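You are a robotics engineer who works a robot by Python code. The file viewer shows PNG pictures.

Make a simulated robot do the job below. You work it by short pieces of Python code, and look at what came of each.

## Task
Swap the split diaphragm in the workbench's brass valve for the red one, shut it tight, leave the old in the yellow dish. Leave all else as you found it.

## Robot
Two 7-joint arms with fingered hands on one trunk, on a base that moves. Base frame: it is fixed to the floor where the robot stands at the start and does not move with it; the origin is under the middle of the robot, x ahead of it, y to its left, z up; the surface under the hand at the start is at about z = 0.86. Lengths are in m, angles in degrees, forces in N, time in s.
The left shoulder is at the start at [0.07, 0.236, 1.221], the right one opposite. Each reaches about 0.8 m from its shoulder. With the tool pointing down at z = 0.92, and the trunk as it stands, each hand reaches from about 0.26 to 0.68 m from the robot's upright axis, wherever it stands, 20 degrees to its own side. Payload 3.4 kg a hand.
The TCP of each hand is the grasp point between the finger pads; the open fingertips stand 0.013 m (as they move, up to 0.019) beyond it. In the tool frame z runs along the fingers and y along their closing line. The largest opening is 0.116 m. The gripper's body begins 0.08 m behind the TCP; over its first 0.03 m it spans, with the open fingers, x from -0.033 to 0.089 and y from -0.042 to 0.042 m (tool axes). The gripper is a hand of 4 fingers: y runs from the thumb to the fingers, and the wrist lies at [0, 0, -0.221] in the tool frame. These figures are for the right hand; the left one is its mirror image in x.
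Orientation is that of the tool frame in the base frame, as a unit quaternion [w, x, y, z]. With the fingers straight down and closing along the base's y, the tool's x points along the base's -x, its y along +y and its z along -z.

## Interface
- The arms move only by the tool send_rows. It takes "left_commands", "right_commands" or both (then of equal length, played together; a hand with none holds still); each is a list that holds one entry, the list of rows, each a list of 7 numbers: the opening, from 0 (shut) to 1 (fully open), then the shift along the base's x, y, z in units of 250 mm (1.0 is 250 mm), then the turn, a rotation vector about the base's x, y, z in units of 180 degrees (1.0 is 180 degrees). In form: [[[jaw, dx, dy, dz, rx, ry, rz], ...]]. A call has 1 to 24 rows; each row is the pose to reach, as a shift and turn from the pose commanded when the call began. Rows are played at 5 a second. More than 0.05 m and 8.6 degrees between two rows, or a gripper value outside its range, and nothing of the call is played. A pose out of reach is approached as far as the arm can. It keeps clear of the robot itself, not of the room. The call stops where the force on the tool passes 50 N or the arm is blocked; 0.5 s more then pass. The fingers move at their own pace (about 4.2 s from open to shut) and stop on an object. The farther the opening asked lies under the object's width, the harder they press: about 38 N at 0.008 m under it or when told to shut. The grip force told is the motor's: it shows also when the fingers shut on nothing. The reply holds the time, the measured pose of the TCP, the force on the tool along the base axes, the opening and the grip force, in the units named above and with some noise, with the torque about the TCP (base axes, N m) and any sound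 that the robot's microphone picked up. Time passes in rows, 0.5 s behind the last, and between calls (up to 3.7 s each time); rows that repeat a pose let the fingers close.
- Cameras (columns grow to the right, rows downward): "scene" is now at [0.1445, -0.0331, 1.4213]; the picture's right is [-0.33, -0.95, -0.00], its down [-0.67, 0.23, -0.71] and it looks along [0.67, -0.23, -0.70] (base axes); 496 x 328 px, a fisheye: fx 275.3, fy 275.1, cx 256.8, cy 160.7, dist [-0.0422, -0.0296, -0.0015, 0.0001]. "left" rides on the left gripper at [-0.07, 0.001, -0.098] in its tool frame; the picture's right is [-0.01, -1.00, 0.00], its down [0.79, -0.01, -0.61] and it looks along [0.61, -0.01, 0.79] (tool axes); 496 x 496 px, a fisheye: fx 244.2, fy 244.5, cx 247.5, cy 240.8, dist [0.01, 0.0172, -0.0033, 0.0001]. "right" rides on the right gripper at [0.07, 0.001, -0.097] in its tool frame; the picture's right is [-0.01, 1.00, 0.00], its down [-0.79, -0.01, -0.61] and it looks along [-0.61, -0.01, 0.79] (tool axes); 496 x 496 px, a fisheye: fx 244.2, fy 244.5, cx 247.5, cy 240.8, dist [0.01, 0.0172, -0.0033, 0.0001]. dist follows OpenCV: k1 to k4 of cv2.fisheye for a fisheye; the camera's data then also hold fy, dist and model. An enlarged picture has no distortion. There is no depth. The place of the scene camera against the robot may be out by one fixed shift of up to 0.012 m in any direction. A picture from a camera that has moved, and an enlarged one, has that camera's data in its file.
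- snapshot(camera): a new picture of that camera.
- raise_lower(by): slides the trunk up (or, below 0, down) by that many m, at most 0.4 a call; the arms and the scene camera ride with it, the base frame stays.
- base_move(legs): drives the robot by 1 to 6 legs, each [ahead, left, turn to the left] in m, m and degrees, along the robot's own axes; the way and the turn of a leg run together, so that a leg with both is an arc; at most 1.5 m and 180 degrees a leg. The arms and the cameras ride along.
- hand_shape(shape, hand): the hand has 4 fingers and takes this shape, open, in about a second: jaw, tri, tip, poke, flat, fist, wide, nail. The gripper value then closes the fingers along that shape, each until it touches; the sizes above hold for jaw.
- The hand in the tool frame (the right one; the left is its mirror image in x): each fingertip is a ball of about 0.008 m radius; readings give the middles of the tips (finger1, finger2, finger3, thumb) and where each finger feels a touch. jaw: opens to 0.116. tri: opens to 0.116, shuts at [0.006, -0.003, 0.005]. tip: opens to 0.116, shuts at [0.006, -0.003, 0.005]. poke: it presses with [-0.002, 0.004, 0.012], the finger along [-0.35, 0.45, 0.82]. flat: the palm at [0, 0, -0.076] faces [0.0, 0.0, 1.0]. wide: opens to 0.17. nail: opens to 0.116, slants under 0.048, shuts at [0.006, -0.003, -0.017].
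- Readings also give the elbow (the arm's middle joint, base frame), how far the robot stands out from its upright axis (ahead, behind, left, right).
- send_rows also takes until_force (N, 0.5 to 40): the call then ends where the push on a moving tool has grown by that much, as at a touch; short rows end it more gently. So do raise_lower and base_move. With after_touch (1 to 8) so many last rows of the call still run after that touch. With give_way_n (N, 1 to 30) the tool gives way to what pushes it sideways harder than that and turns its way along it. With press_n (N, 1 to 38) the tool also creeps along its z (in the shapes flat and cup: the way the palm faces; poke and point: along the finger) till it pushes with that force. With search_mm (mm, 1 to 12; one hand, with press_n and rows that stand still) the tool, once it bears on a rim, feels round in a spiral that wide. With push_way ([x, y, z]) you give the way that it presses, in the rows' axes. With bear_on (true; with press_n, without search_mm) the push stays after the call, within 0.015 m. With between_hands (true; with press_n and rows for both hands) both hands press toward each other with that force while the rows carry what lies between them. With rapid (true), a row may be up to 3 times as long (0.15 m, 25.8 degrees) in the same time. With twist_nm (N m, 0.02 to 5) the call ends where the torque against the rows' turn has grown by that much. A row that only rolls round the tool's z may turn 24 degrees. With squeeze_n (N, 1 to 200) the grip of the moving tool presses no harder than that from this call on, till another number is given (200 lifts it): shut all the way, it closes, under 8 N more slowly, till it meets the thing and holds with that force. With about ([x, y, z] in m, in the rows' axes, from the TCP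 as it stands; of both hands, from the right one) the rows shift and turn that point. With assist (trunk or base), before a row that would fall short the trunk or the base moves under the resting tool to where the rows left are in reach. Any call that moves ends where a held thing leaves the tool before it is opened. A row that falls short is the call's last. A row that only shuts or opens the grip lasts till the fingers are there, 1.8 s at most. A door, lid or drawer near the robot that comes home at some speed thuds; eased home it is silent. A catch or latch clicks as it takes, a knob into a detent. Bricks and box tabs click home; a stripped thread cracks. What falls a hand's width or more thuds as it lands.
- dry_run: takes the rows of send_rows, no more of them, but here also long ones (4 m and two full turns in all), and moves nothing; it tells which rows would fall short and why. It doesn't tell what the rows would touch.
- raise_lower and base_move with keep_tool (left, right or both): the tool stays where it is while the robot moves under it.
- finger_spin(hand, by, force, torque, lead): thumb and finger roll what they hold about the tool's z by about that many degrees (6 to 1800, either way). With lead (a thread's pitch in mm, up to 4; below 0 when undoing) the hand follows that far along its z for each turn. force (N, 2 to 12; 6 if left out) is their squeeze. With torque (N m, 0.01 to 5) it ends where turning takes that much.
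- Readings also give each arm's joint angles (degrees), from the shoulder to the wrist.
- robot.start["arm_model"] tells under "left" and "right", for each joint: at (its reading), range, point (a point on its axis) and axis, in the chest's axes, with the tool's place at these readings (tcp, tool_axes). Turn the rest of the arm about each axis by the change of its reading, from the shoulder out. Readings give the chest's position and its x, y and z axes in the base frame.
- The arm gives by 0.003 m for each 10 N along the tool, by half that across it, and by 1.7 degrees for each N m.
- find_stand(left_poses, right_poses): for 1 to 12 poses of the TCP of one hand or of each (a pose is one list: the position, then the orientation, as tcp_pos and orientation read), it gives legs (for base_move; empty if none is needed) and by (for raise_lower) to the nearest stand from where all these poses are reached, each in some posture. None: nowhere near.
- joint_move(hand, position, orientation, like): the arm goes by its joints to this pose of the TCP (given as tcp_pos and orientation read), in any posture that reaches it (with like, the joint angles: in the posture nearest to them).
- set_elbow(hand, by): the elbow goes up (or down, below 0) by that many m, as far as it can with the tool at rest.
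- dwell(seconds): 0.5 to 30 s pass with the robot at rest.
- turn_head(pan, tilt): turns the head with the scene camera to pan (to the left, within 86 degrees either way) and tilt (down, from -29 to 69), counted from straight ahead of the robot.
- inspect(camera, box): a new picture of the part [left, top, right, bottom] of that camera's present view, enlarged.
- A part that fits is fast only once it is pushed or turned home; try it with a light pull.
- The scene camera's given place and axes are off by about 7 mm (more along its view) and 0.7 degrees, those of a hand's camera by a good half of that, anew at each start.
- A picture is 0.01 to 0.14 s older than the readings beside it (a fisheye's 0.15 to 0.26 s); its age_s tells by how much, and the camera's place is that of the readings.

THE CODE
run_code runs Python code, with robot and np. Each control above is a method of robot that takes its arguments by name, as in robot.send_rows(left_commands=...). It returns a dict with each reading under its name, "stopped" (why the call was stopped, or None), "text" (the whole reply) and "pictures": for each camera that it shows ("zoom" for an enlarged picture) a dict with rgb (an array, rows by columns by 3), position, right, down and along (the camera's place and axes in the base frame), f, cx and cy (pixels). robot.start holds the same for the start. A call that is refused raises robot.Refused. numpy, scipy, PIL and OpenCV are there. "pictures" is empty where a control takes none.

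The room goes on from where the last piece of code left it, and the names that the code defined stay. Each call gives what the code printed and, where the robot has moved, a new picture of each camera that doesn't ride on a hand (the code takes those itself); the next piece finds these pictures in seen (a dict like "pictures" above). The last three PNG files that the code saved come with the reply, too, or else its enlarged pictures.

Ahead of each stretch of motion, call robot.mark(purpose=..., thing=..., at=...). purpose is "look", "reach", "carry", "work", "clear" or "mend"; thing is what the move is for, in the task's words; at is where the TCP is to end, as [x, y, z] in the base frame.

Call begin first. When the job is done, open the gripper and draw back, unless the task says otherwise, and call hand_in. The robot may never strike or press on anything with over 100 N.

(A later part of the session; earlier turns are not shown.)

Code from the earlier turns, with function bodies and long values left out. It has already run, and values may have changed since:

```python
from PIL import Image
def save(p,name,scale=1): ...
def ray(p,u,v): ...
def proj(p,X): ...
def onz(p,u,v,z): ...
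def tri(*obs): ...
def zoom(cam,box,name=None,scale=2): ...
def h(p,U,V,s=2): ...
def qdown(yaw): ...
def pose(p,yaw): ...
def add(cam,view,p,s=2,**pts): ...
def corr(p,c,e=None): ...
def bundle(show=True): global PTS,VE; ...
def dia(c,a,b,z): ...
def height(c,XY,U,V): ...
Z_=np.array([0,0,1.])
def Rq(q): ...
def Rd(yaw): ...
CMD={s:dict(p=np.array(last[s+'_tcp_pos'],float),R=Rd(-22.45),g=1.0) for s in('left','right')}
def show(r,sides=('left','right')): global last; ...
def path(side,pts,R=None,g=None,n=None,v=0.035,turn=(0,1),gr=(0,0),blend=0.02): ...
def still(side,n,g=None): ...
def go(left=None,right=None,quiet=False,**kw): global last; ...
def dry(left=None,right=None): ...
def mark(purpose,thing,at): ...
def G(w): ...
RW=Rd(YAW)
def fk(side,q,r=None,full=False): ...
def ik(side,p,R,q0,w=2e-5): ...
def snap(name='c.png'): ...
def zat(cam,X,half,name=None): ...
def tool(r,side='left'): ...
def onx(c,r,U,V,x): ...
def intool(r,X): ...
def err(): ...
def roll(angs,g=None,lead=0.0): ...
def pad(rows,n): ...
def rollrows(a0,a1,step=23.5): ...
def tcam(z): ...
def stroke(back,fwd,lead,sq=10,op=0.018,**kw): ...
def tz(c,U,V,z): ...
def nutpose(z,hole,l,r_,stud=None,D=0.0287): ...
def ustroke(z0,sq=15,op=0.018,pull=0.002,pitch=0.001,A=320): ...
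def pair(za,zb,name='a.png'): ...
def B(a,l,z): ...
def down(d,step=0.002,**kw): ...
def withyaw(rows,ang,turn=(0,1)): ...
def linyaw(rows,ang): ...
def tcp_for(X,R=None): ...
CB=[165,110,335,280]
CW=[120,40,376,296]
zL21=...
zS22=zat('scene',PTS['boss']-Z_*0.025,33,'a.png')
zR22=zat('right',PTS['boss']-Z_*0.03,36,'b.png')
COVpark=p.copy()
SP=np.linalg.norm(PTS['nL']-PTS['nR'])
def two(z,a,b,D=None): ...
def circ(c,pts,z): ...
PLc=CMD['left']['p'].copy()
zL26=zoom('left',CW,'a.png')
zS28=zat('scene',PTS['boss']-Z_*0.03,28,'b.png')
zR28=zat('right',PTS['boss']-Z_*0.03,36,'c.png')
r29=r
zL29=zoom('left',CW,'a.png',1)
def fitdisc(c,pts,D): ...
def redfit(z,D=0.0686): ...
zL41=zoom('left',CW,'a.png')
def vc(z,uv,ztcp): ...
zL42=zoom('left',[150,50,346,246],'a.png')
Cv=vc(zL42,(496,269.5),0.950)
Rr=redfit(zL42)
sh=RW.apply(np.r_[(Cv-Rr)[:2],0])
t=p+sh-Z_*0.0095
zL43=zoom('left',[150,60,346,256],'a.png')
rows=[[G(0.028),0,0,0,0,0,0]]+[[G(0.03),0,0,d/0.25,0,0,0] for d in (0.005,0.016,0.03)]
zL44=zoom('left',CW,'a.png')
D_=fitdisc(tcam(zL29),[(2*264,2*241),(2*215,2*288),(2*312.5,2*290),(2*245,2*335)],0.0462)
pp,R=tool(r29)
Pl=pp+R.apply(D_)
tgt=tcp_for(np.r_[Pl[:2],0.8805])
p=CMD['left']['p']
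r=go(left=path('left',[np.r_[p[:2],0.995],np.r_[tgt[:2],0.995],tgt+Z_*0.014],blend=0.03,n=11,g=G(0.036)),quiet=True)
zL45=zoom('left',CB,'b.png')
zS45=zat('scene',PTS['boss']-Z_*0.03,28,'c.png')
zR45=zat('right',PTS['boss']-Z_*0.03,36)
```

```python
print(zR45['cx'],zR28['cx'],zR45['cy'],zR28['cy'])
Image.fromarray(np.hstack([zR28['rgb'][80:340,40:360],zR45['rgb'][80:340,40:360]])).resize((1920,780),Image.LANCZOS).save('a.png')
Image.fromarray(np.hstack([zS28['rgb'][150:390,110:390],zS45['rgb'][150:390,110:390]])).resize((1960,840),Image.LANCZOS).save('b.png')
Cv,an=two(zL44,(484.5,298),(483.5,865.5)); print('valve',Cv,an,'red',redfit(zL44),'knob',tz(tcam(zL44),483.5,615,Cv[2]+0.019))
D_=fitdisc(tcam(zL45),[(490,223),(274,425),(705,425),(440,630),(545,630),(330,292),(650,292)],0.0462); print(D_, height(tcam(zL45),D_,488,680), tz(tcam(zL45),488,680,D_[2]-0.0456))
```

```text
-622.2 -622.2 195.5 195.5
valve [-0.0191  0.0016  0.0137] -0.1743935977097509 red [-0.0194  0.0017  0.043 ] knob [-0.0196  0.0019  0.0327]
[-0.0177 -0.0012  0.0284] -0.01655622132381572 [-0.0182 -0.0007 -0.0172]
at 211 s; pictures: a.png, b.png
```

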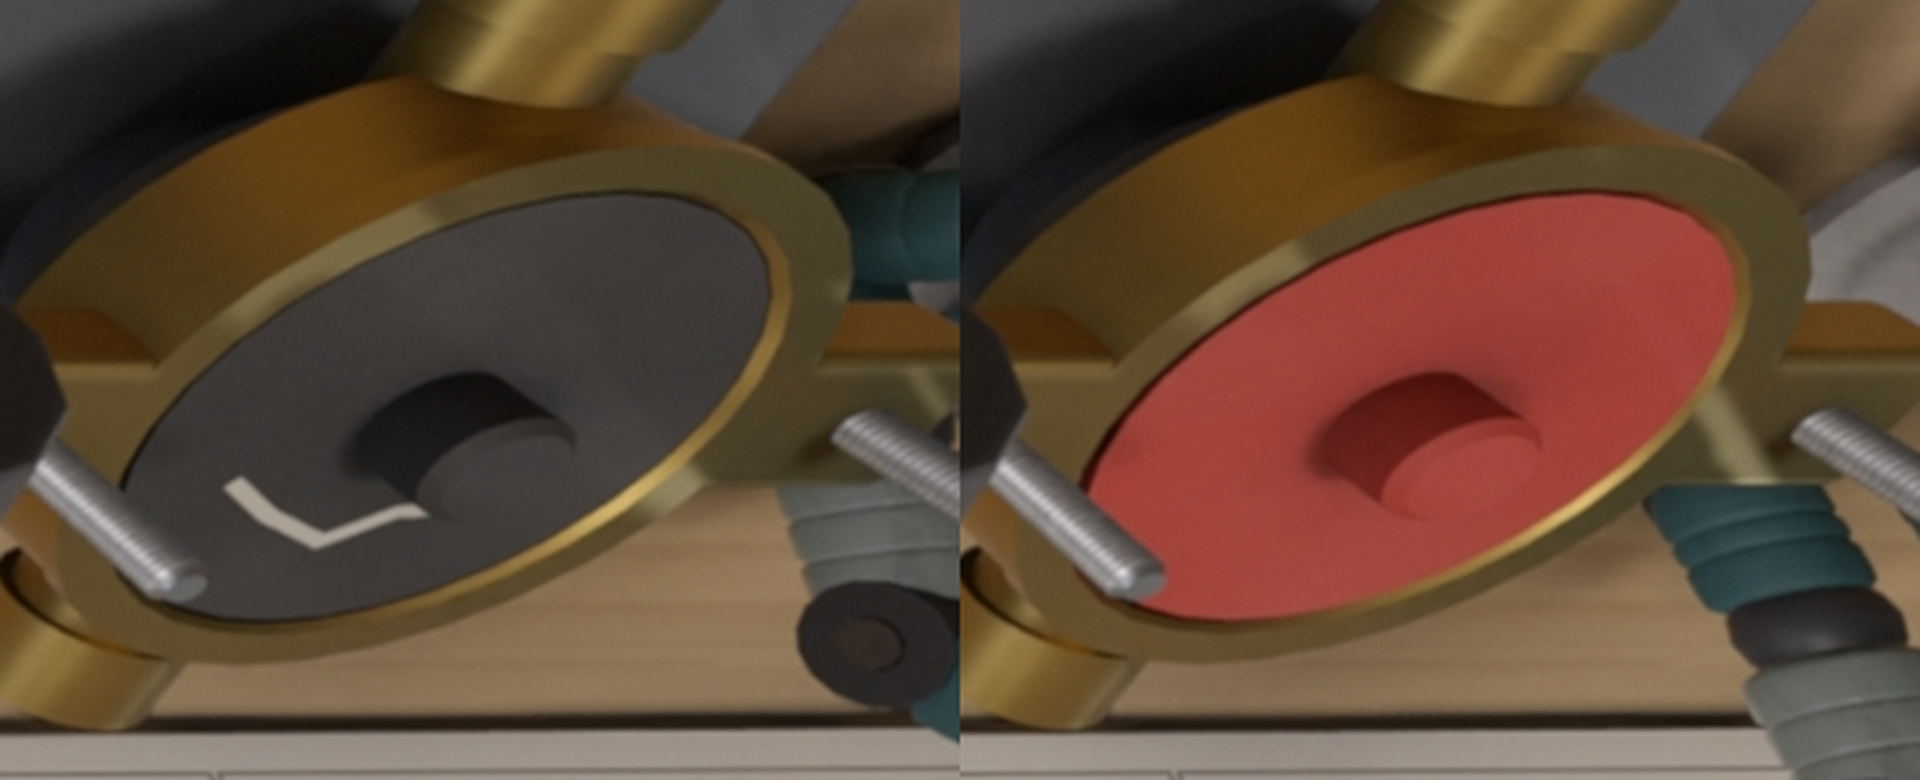

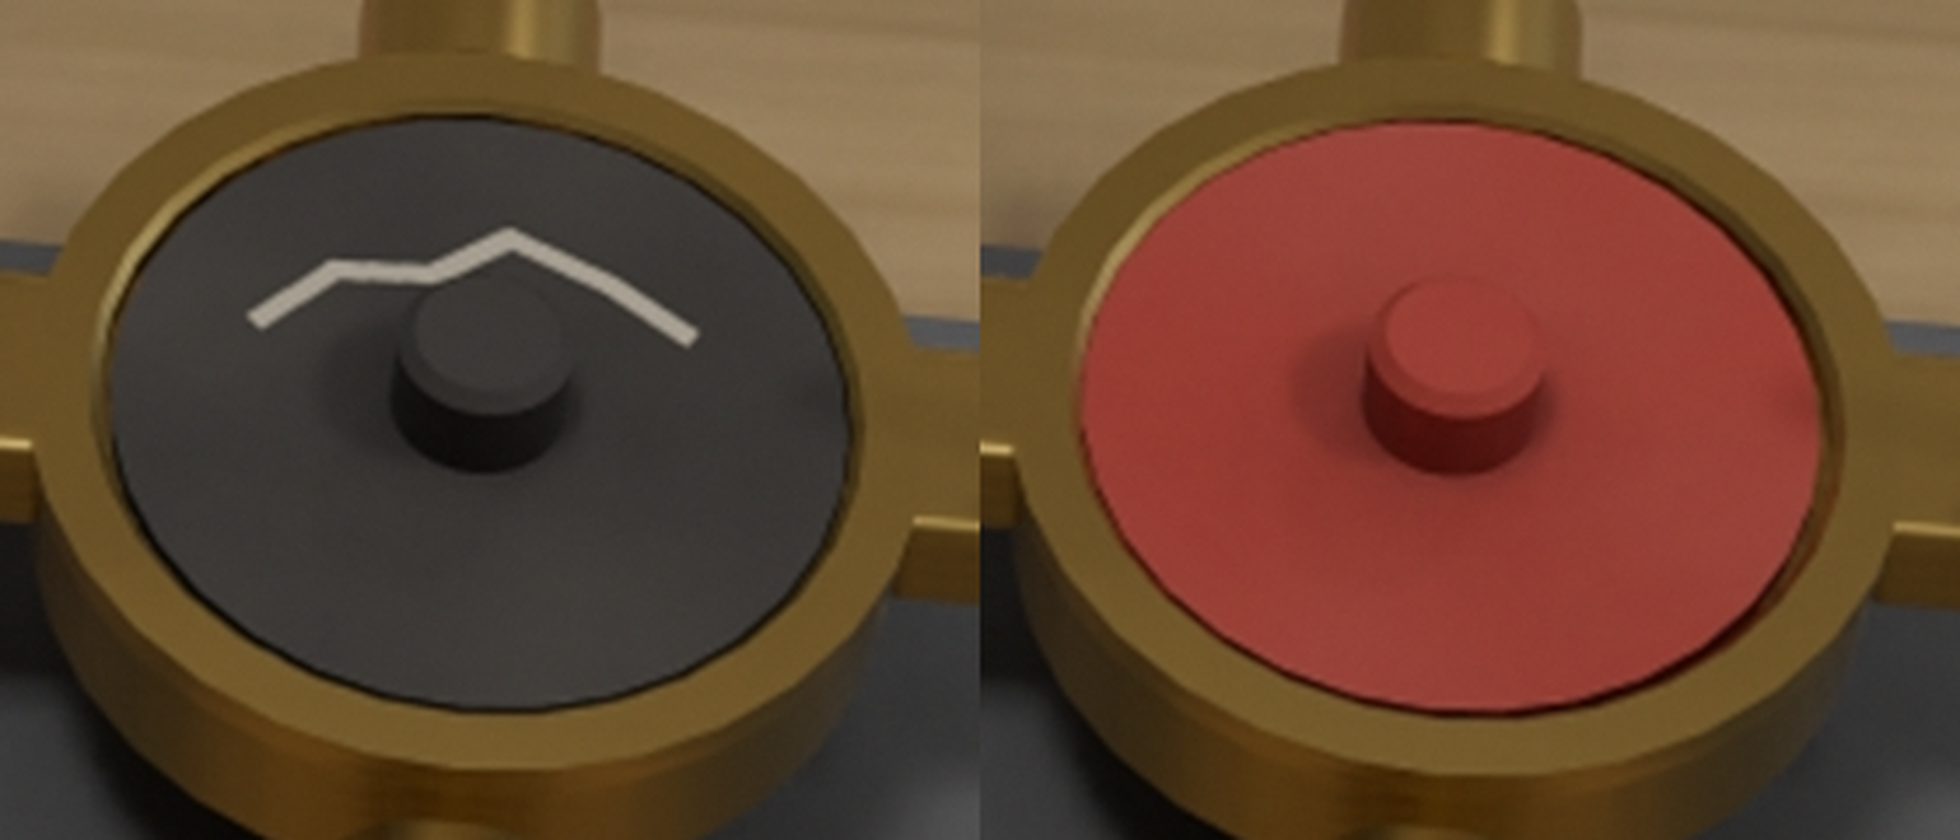

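```python
Pc=np.array([-0.018,-0.001,0.0284]); sh=RW.apply(np.r_[(Pc-np.array([-0.0188,0.0006,0]))[:2],0]); dz=-(Pc[2]-0.0140); print(sh,dz)
t=CMD['left']['p']+sh+Z_*dz
r=go(left=path('left',[t+Z_*0.006,t],n=6,blend=0.003,g=G(0.032)),until_force=2.0,quiet=True)
r=go(left=still('left',3,0),squeeze_n=7); r46=r; zL46=zoom('left',CW,'a.png')
```

```text
[ 0.0012 -0.0014  0.    ] -0.014400000000000001
left cmd [ 0.6678 -0.0935  0.8851] meas-cmd [ 0.0008 -0.0001 -0.0006]
clock: 214.9
left_tcp_pos: [0.6685, -0.0936, 0.8847]
left_orientation: [0.0, -0.554, 0.832, 0.004]
left_force: [0.7, -0.5, 0.5]
left_mean force: [-0.02, -0.19, 0.68]
left_moment: [0.06, 0.01, 0.0]
left_opening: 0.0153
left_finger_force: 7.2
left_fingertips: [[-0.019, 0.0234, 0.0047], [0.0187, 0.0059, 0.0034], [0.019, -0.006, 0.0038], [-0.0181, -0.0196, 0.0046]]
left_touch: [[-0.0183, 0.0248, 0.0146], -, -, [-0.0189, -0.021, 0.0139]]
left_joint angles: [74.4, 23.4, -87.3, 74.6, -102.9, 83.0, 51.3]
left joints allow a turn about the tool's z of: [220.0, -120.0]
trunk travel left (down, up): [-0.728, 0.212]
STOPPED: None
left cmd [ 0.6678 -0.0935  0.8851] meas-cmd [ 0.0007 -0.0001 -0.0004]
at 215 s; pictures: scene, a.png
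```

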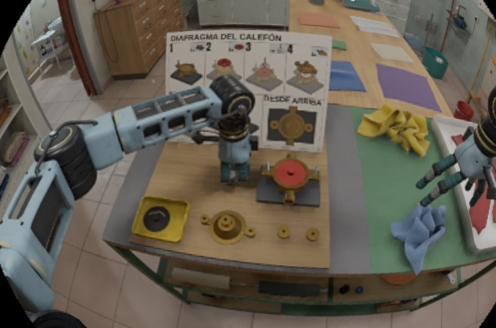

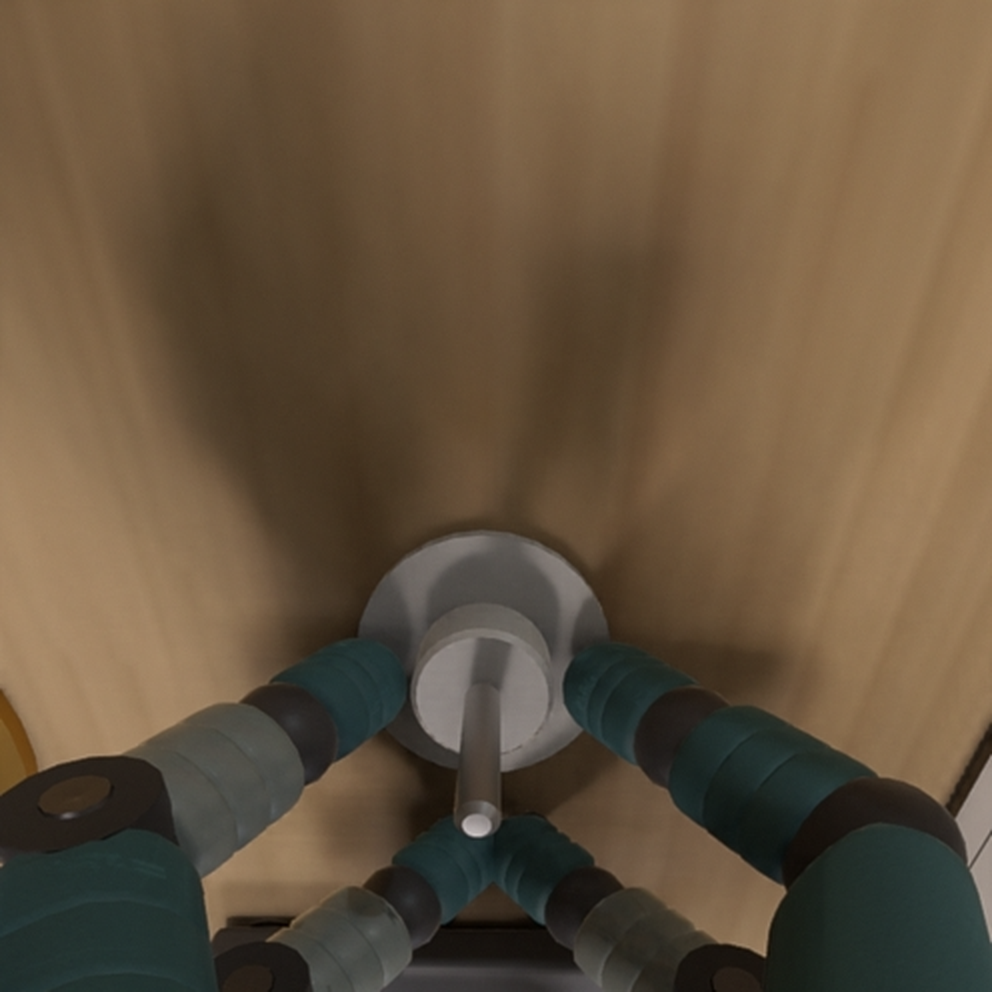

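```python
mark('mend','pin plate of the brass valve',CMD['left']['p']+Z_*0.0013)
rows=[[G(0.031),0,0,0,0,0,0]]+[[G(0.031),0,0,0.0013/0.25,0,0,0]]*2+[[0,0,0,0.0013/0.25,0,0,0]]*3
r=go(left=rows,squeeze_n=8); r46=r; zL46=zoom('left',CW,'a.png')
```

```text
clock: 218.4
left_tcp_pos: [0.6677, -0.0927, 0.886]
left_orientation: [0.0, -0.554, 0.832, 0.004]
left_force: [0.0, -0.2, 0.7]
left_mean force: [-0.04, -0.16, 0.36]
left_moment: [0.01, -0.01, 0.0]
left_opening: 0.013
left_finger_force: 7.6
left_fingertips: [[-0.0195, 0.0179, 0.0048], [0.0196, 0.0069, 0.0028], [0.019, -0.006, 0.0038], [-0.0184, -0.0176, 0.0037]]
left_touch: [[-0.0202, 0.0135, 0.0052], -, -, [-0.0186, -0.0119, 0.0047]]
left_joint angles: [74.5, 23.3, -87.2, 74.6, -102.8, 83.1, 51.4]
left joints allow a turn about the tool's z of: [220.0, -120.0]
trunk travel left (down, up): [-0.728, 0.212]
STOPPED: None
left cmd [ 0.6678 -0.0935  0.8864] meas-cmd [-0.0001  0.0008 -0.0004]
at 218 s; pictures: scene, a.png
```

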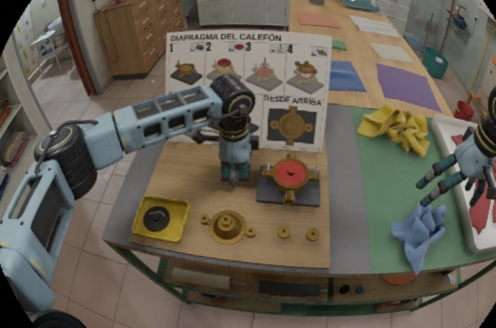

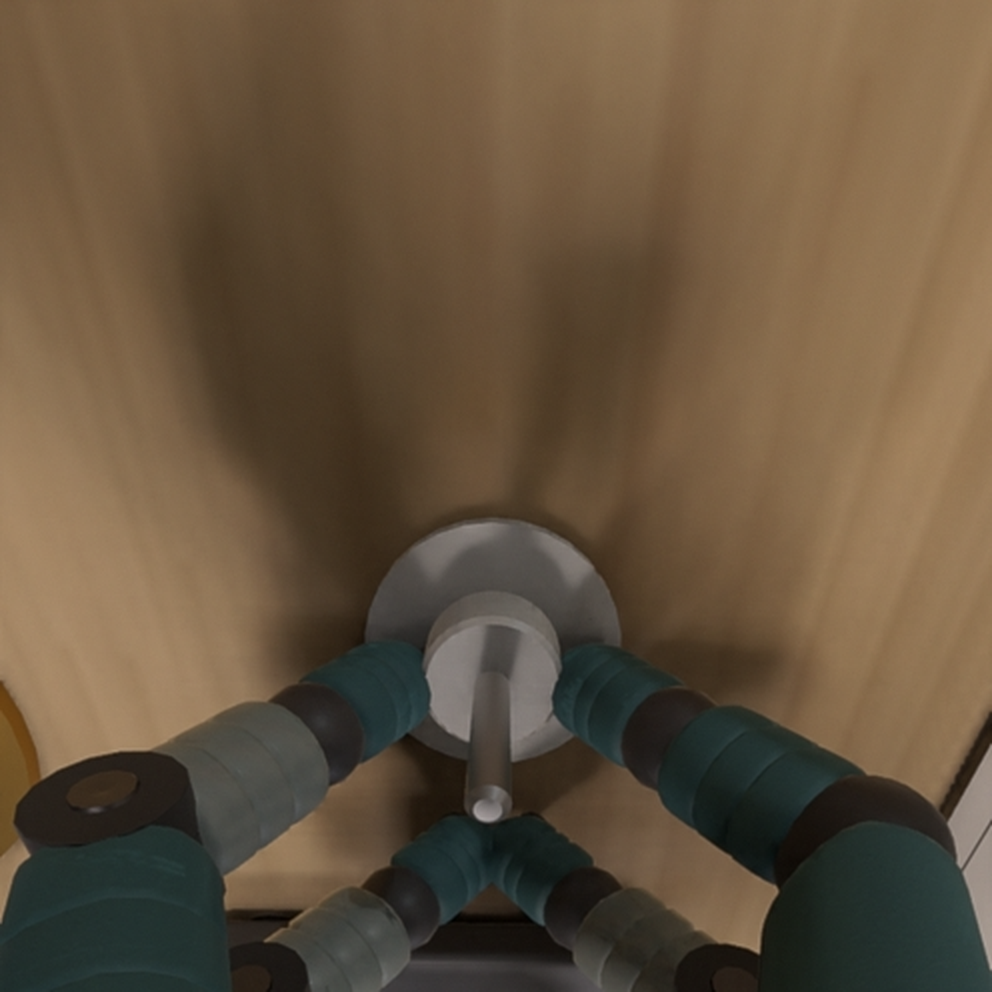

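```python
mark('carry','pin plate of the brass valve',PLc)
p=CMD['left']['p']; t=np.array([0.5975,-0.2162,0.961])
r=go(left=path('left',[np.r_[p[:2],1.005],np.r_[t[:2],1.005],t],blend=0.04,n=15)); r47=r
zL47=zoom('left',[140,55,356,271],'a.png'); zR47=zat('right',PTS['boss']-Z_*0.03,36,'b.png')
```

```text
clock: 221.8
left_tcp_pos: [0.598, -0.2144, 0.9603]
left_orientation: [0.0, -0.554, 0.832, 0.004]
left_force: [-0.9, 0.7, 0.0]
left_moment: [0.0, -0.01, 0.01]
left_opening: 0.0129
left_finger_force: 8.2
left_fingertips: [[-0.0195, 0.0179, 0.0048], [0.0196, 0.0069, 0.0028], [0.019, -0.006, 0.0038], [-0.0184, -0.0176, 0.0037]]
left_touch: [[-0.0195, 0.0116, 0.0045], -, -, [-0.0189, -0.0108, 0.006]]
left_joint angles: [82.2, 0.9, -85.2, 62.2, -99.1, 90.7, 60.7]
left joints allow a turn about the tool's z of: [230.0, -110.0]
trunk travel left (down, up): [-0.728, 0.212]
STOPPED: None
left cmd [ 0.5975 -0.2162  0.961 ] meas-cmd [ 0.0005  0.0018 -0.0007]
at 222 s; pictures: scene, a.png, b.png
```

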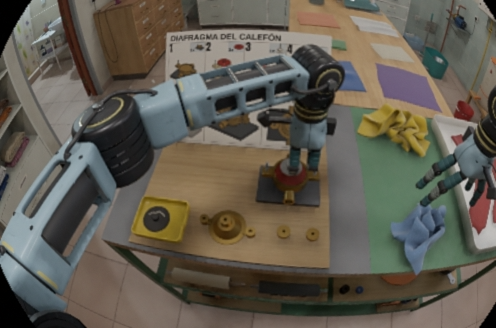

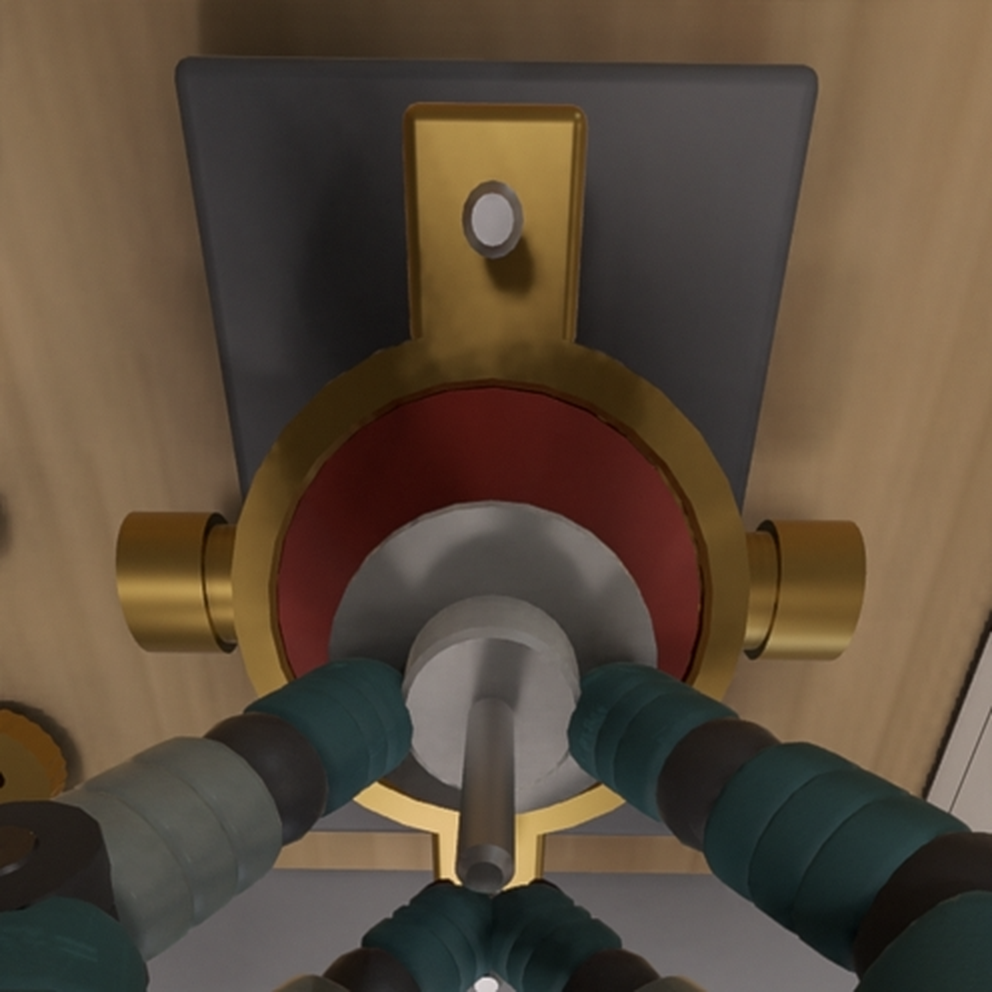

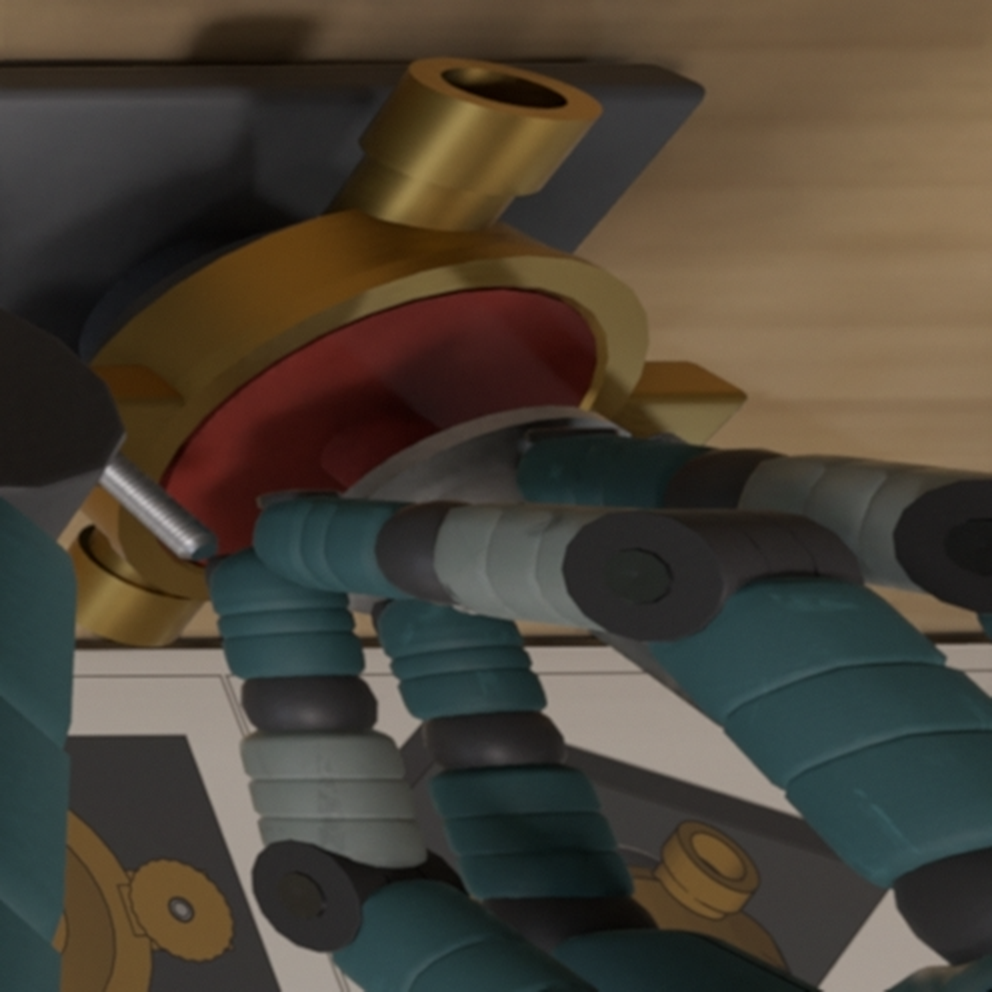

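```python
Cv,an=two(zL47,(492.5,219),(486,985)); c=tcam(zL47)
pts=[(494,504),(330,645),(657,645),(375,551),(612,551),(440,803),(545,805)]
D_=fitdisc(c,pts,0.0462); print(Cv,D_,circ(c,pts,0.0145), 'pin',tz(c,485,876,0.0145-0.0456))
print('ref',two(zL26,(491.5,302),(486.5,960.5)),circ(tcam(zL26),[(487,535),(360,643),(610,643),(440,765),(535,765)],0.013))
Dc=np.r_[circ(c,pts,0.0143)[0],0]
sh=RW.apply(np.r_[(Cv+np.array([-0.0003,0.0002,0])-Dc)[:2],0]); print(sh)
p=CMD['left']['p']; t=p+sh-Z_*0.018
if np.linalg.norm(sh)<0.003:
    r=go(left=path('left',[p+sh-Z_*0.001,t],n=10,blend=0.001),until_force=3); r48=r
    zL48=zoom('left',CW,'a.png'); zR48=zat('right',PTS['boss']-Z_*0.03,36,'b.png')
```

```text
[-0.0191  0.0006  0.0044] [-0.0203 -0.0002  0.0123] (array([-0.0193, -0.0002]), np.float64(0.04711879036508304)) pin [-0.0183  0.0008 -0.0311]
ref (array([-0.0187,  0.0007, -0.0137]), np.float64(-0.12707979522171925)) (array([-0.017 ,  0.0013]), np.float64(0.047069202234370916))
[-0.0009  0.0003  0.    ]
clock: 224.5
left_tcp_pos: [0.5969, -0.2158, 0.9449]
left_orientation: [0.0, -0.554, 0.832, 0.004]
left_force: [0.6, -0.7, -0.2]
left_moment: [-0.01, -0.01, 0.02]
left_opening: 0.013
left_finger_force: 7.9
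left_fingertips: [[-0.0195, 0.0179, 0.0048], [0.0196, 0.0069, 0.0028], [0.019, -0.006, 0.0038], [-0.0184, -0.0176, 0.0037]]
left_touch: [[-0.0205, 0.0126, 0.0055], -, -, [-0.019, -0.012, 0.0043]]
left_joint angles: [80.8, 0.8, -86.1, 61.9, -99.9, 89.1, 60.7]
left joints allow a turn about the tool's z of: [230.0, -110.0]
trunk travel left (down, up): [-0.728, 0.212]
stopped in row 10 (left hand): the force on the tool changed by as much as was asked; the commanded pose now lies on the row's line, as far along as the tool got
STOPPED: stopped in row 10 (left hand): the force on the tool changed by as much as was asked; the commanded pose now lies on the row's line, as far along as the tool got
left cmd [ 0.5969 -0.2158  0.9449] meas-cmd [0. 0. 0.]
at 224 s; pictures: scene, a.png, b.png
```

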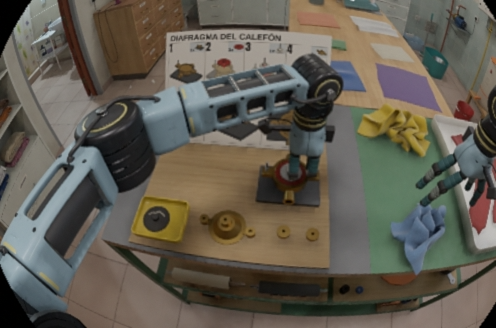

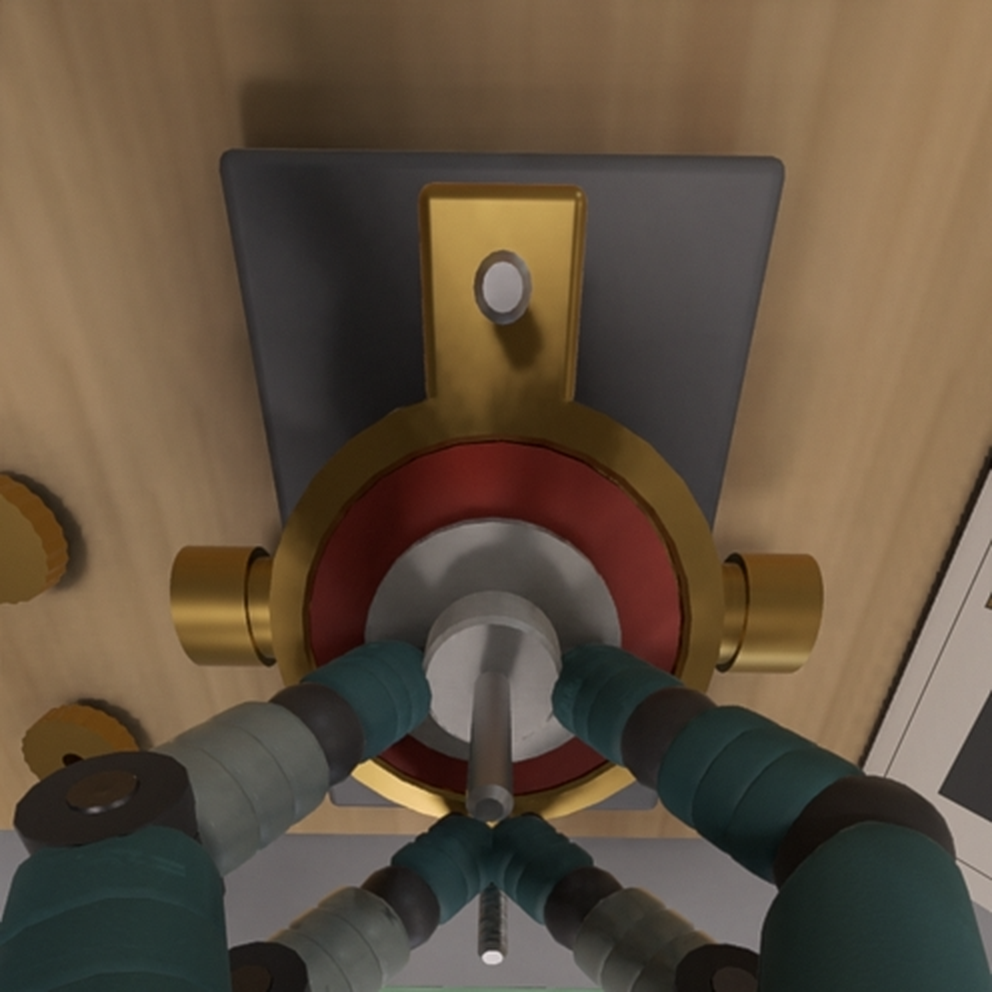

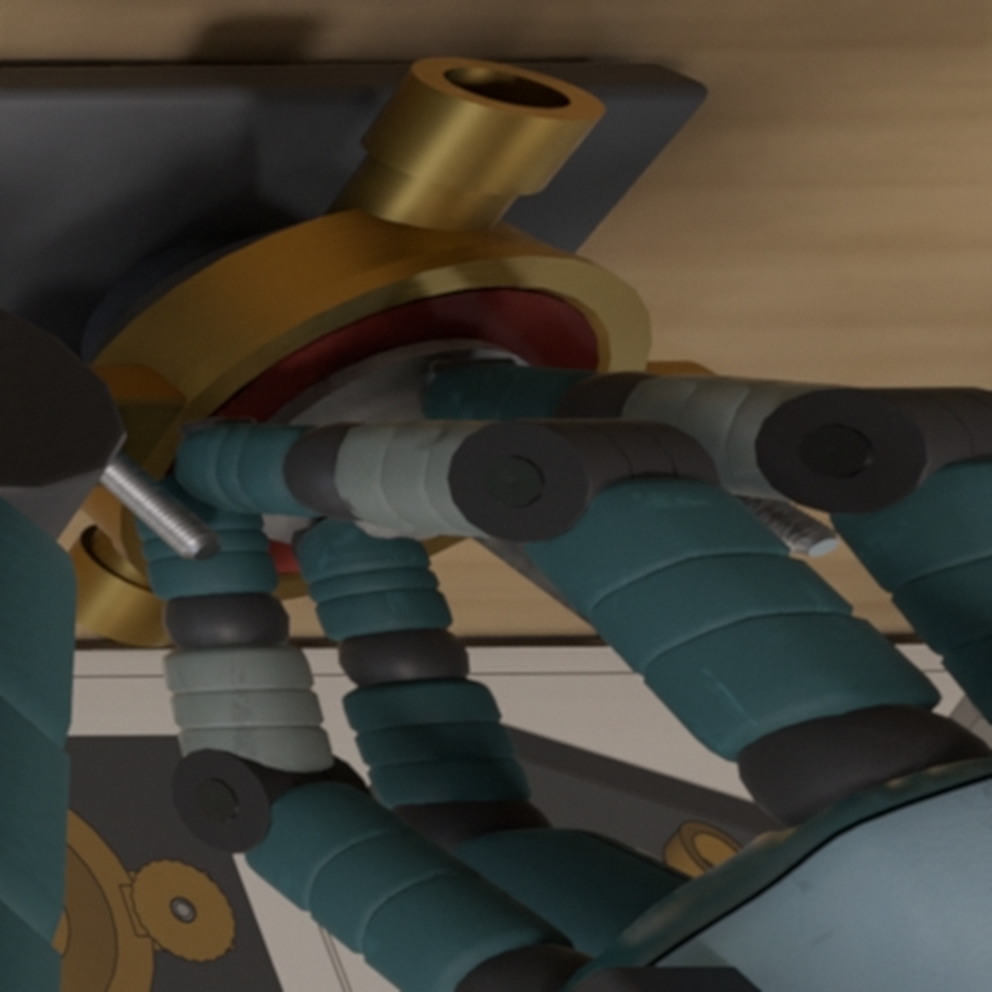

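```python
p=CMD['left']['p']
mark('clear','pin plate of the brass valve',p+Z_*0.04)
rows=[[G(0.034),0,0,0,0,0,0]]+[[G(0.036),0,0,d/0.25,0,0,0] for d in (0.006,0.02,0.04)]
r=go(left=rows,quiet=True); r49=r; zL49=zoom('left',[165,60,335,260],'a.png')
tgt=np.r_[COVpark[:2]+np.array([0.0005,0.0003]),0.9062]
mark('reach','cover of the brass valve',tgt)
p=CMD['left']['p']
r=go(left=path('left',[np.r_[p[:2],1.015],np.r_[tgt[:2],1.01],tgt+Z_*0.008],blend=0.03,n=12),quiet=True); r50=r
zL50=zoom('left',CW,'b.png'); zS50=zat('scene',PTS['boss']-Z_*0.025,33); zR50=zat('right',PTS['boss']-Z_*0.03,36)
Image.fromarray(np.vstack([np.hstack([zS22['rgb'],zS50['rgb']]),np.hstack([zR22['rgb'],zR50['rgb']])])).resize((1488,1488),Image.LANCZOS).save('c.png')
```

```text
left cmd [ 0.5969 -0.2158  0.9849] meas-cmd [-0.0002  0.0006  0.0018]
left cmd [ 0.5398 -0.056   0.9142] meas-cmd [ 0.001   0.0003 -0.0002]
at 229 s; pictures: scene, a.png, b.png, c.png
```

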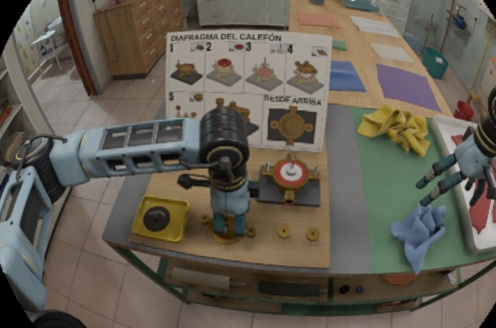

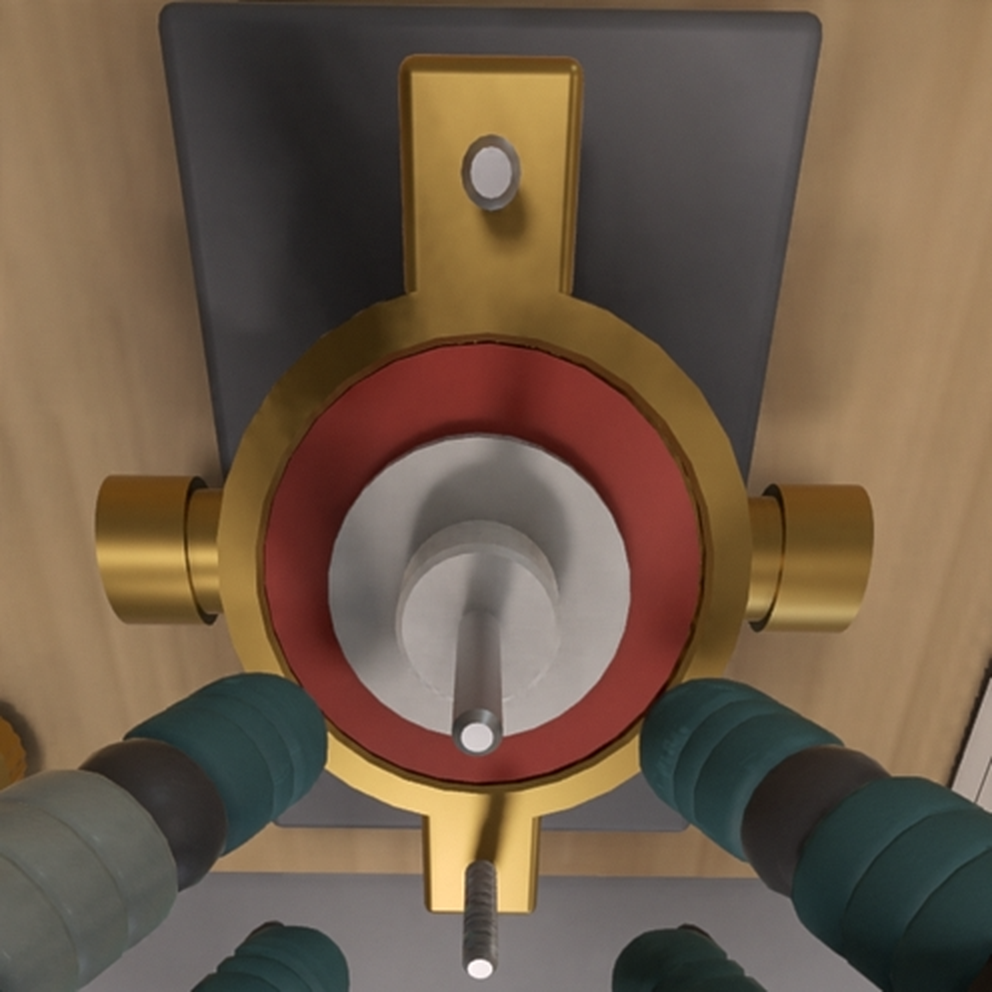

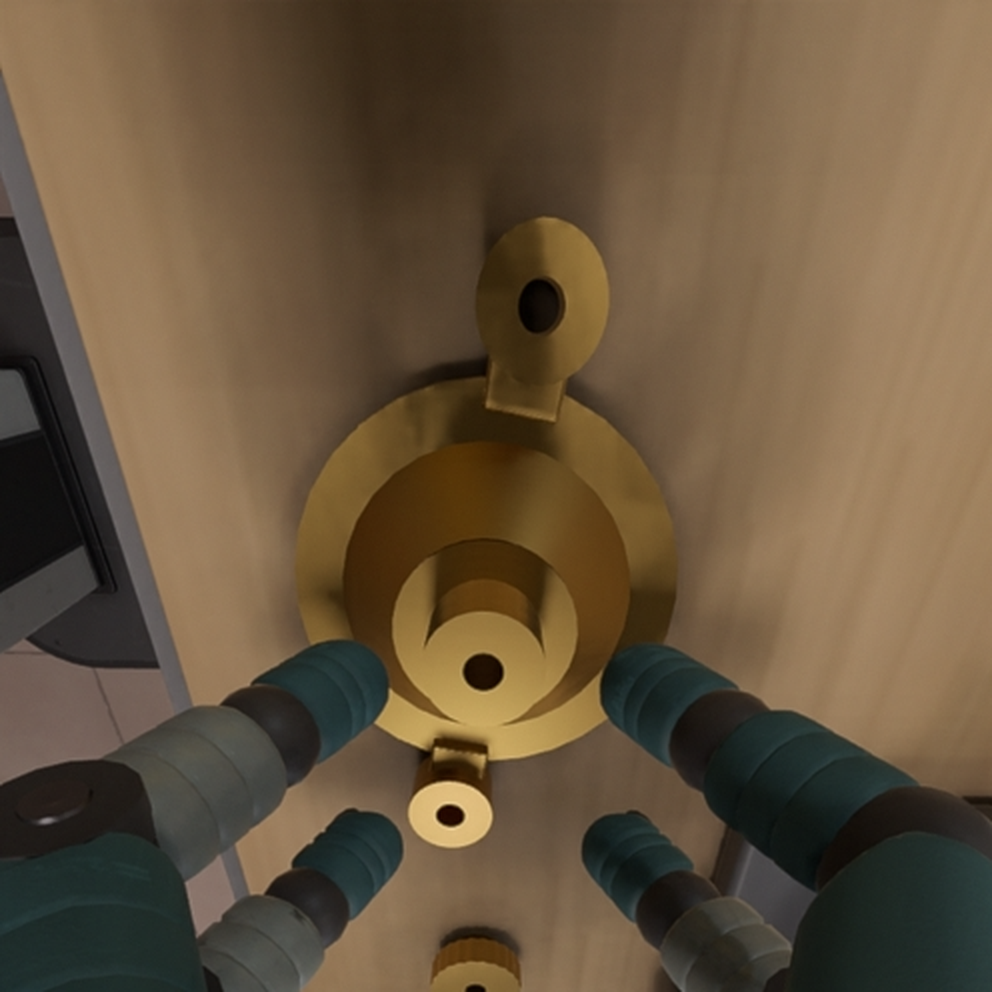

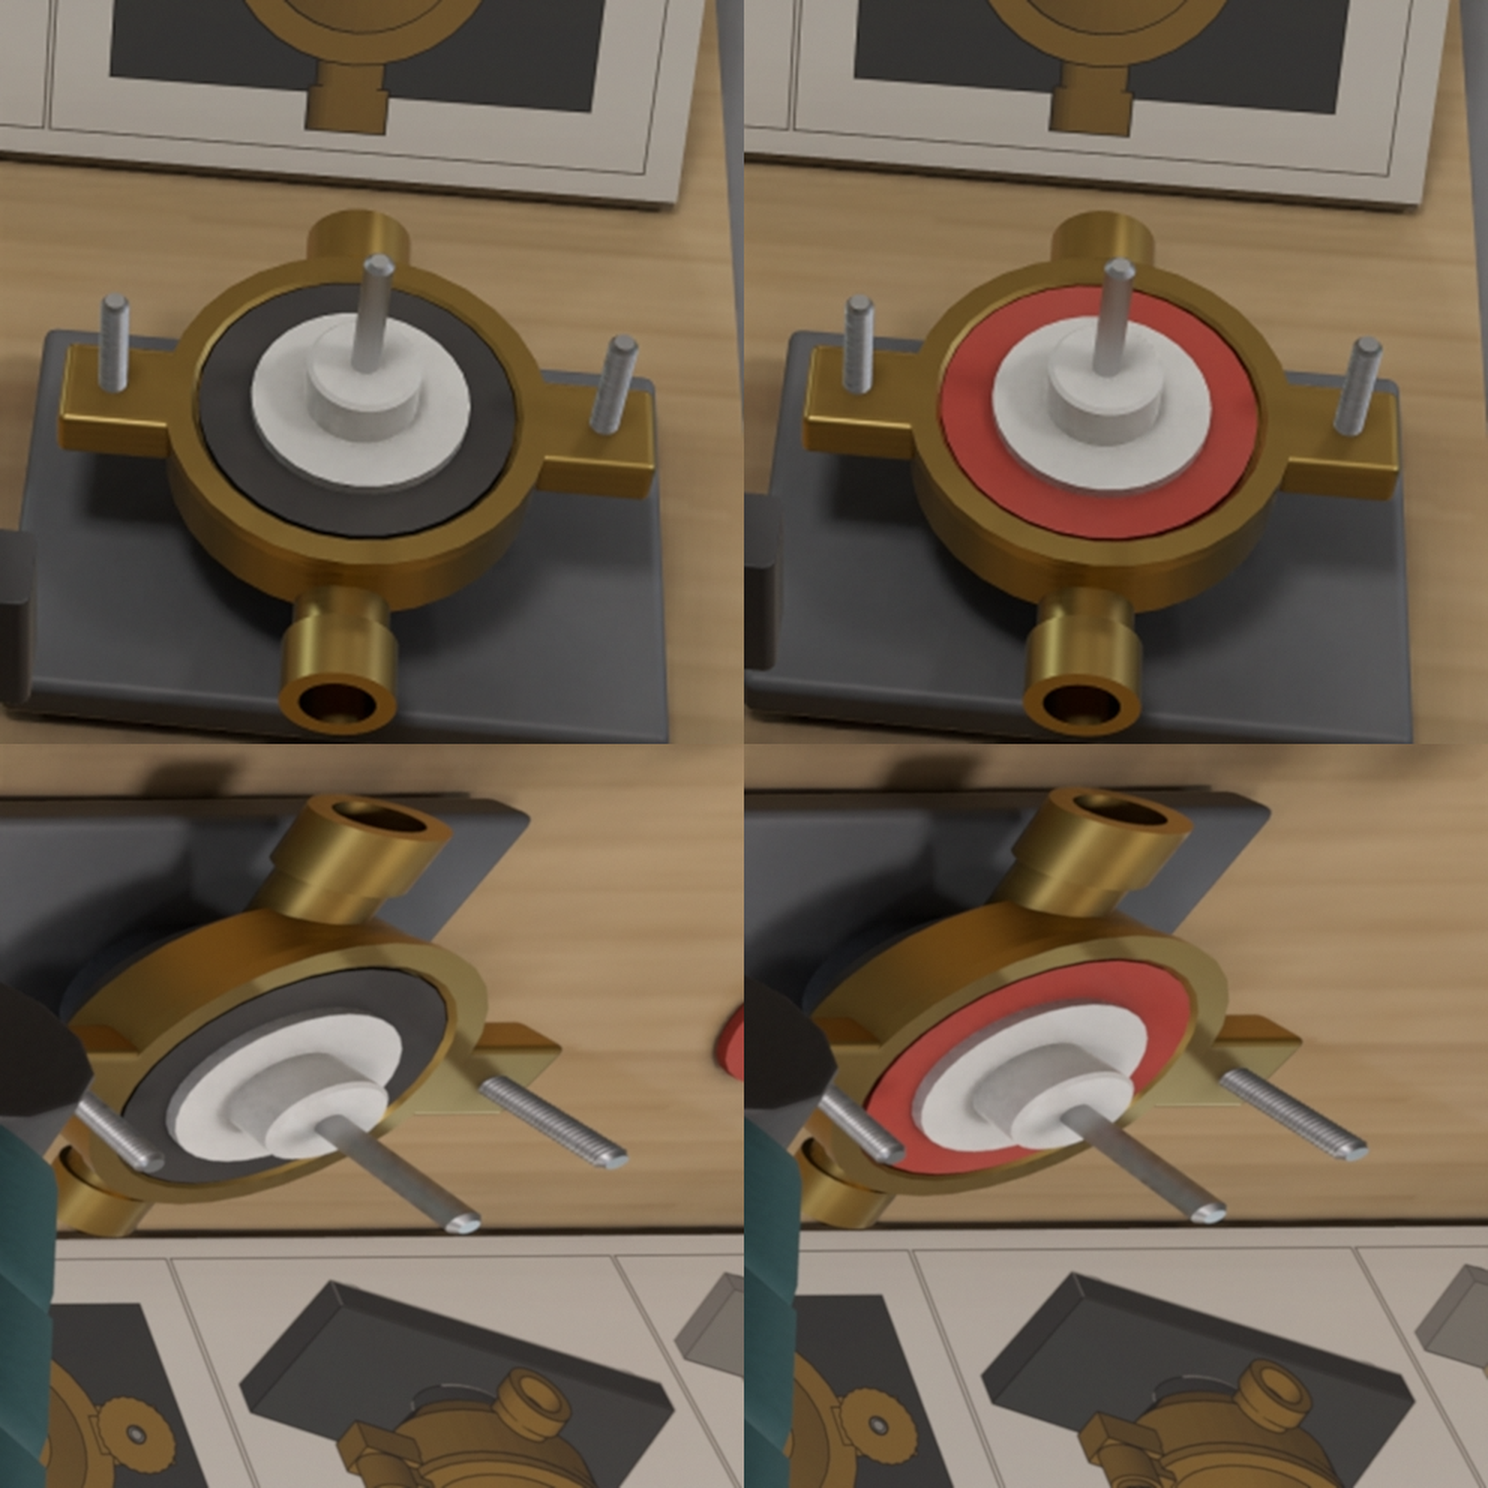

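```python
Cv,an=two(zL49,(490.5,172),(480,968.5)); Pn=tz(tcam(zL49),477,737.5,Cv[2]-0.0202); print('valve',Cv,an,'pin off',Pn-Cv)
Cc,ac=two(zL50,(541.5,305.5),(450.5,815)); Bt=tz(tcam(zL50),483,672,Cc[2]-0.0235); print('cover',Cc,ac,Bt,height(tcam(zL50),Cc,483,672))
print('held before: boss',tz(tcam(zL21),489.5,703.5,-0.002))
sh=RW.apply(np.r_[(Cc-np.array([-0.0187,0.0006,0]))[:2],0]); dz=-(height(tcam(zL50),Cc,483,672)+0.0015); print(sh,dz)
if abs(dz+0.008)<0.003:
    t=CMD['left']['p']+sh+Z_*dz
    r=go(left=path('left',[t],n=3,g=G(0.033)),until_force=3,quiet=True)
    r=go(left=still('left',3,0),squeeze_n=20); r51=r; zL51=zoom('left',CW,'a.png')
```

```text
valve [-0.019  -0.0004  0.023 ] -0.1253196338472102 pin off [-0.0003  0.0009 -0.0202]
cover [-0.0191  0.0015  0.0317] 9.409642531155605 [-0.0187  0.0017  0.0082] 0.007514406387628347
held before: boss [-0.018   0.0005 -0.002 ]
[-0.0007  0.0007  0.    ] -0.009014406387628347
left cmd [ 0.5391 -0.0553  0.9052] meas-cmd [0.0004 0.0008 0.0009]
clock: 232.8
left_tcp_pos: [0.5395, -0.0551, 0.9043]
left_orientation: [-0.001, -0.555, 0.832, 0.003]
left_force: [-0.7, -0.7, 0.3]
left_mean force: [-0.05, -0.15, 0.11]
left_moment: [0.01, 0.06, 0.0]
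left_opening: 0.0119
left_finger_force: 19.4
left_fingertips: [[-0.0184, 0.0162, 0.0039], [0.0186, 0.0064, 0.0045], [0.0182, -0.0038, 0.0037], [-0.0192, -0.0146, 0.0027]]
left_touch: [[-0.0187, 0.0103, 0.0043], -, -, [-0.0177, -0.0093, 0.0029]]
left_joint angles: [72.6, 35.9, -88.5, 111.6, -106.1, 87.2, 75.7]
left joints allow a turn about the tool's z of: [250.0, -100.0]
trunk travel left (down, up): [-0.728, 0.212]
STOPPED: None
left cmd [ 0.5391 -0.0553  0.9052] meas-cmd [ 0.0004  0.0002 -0.0009]
at 233 s; pictures: scene, a.png
```

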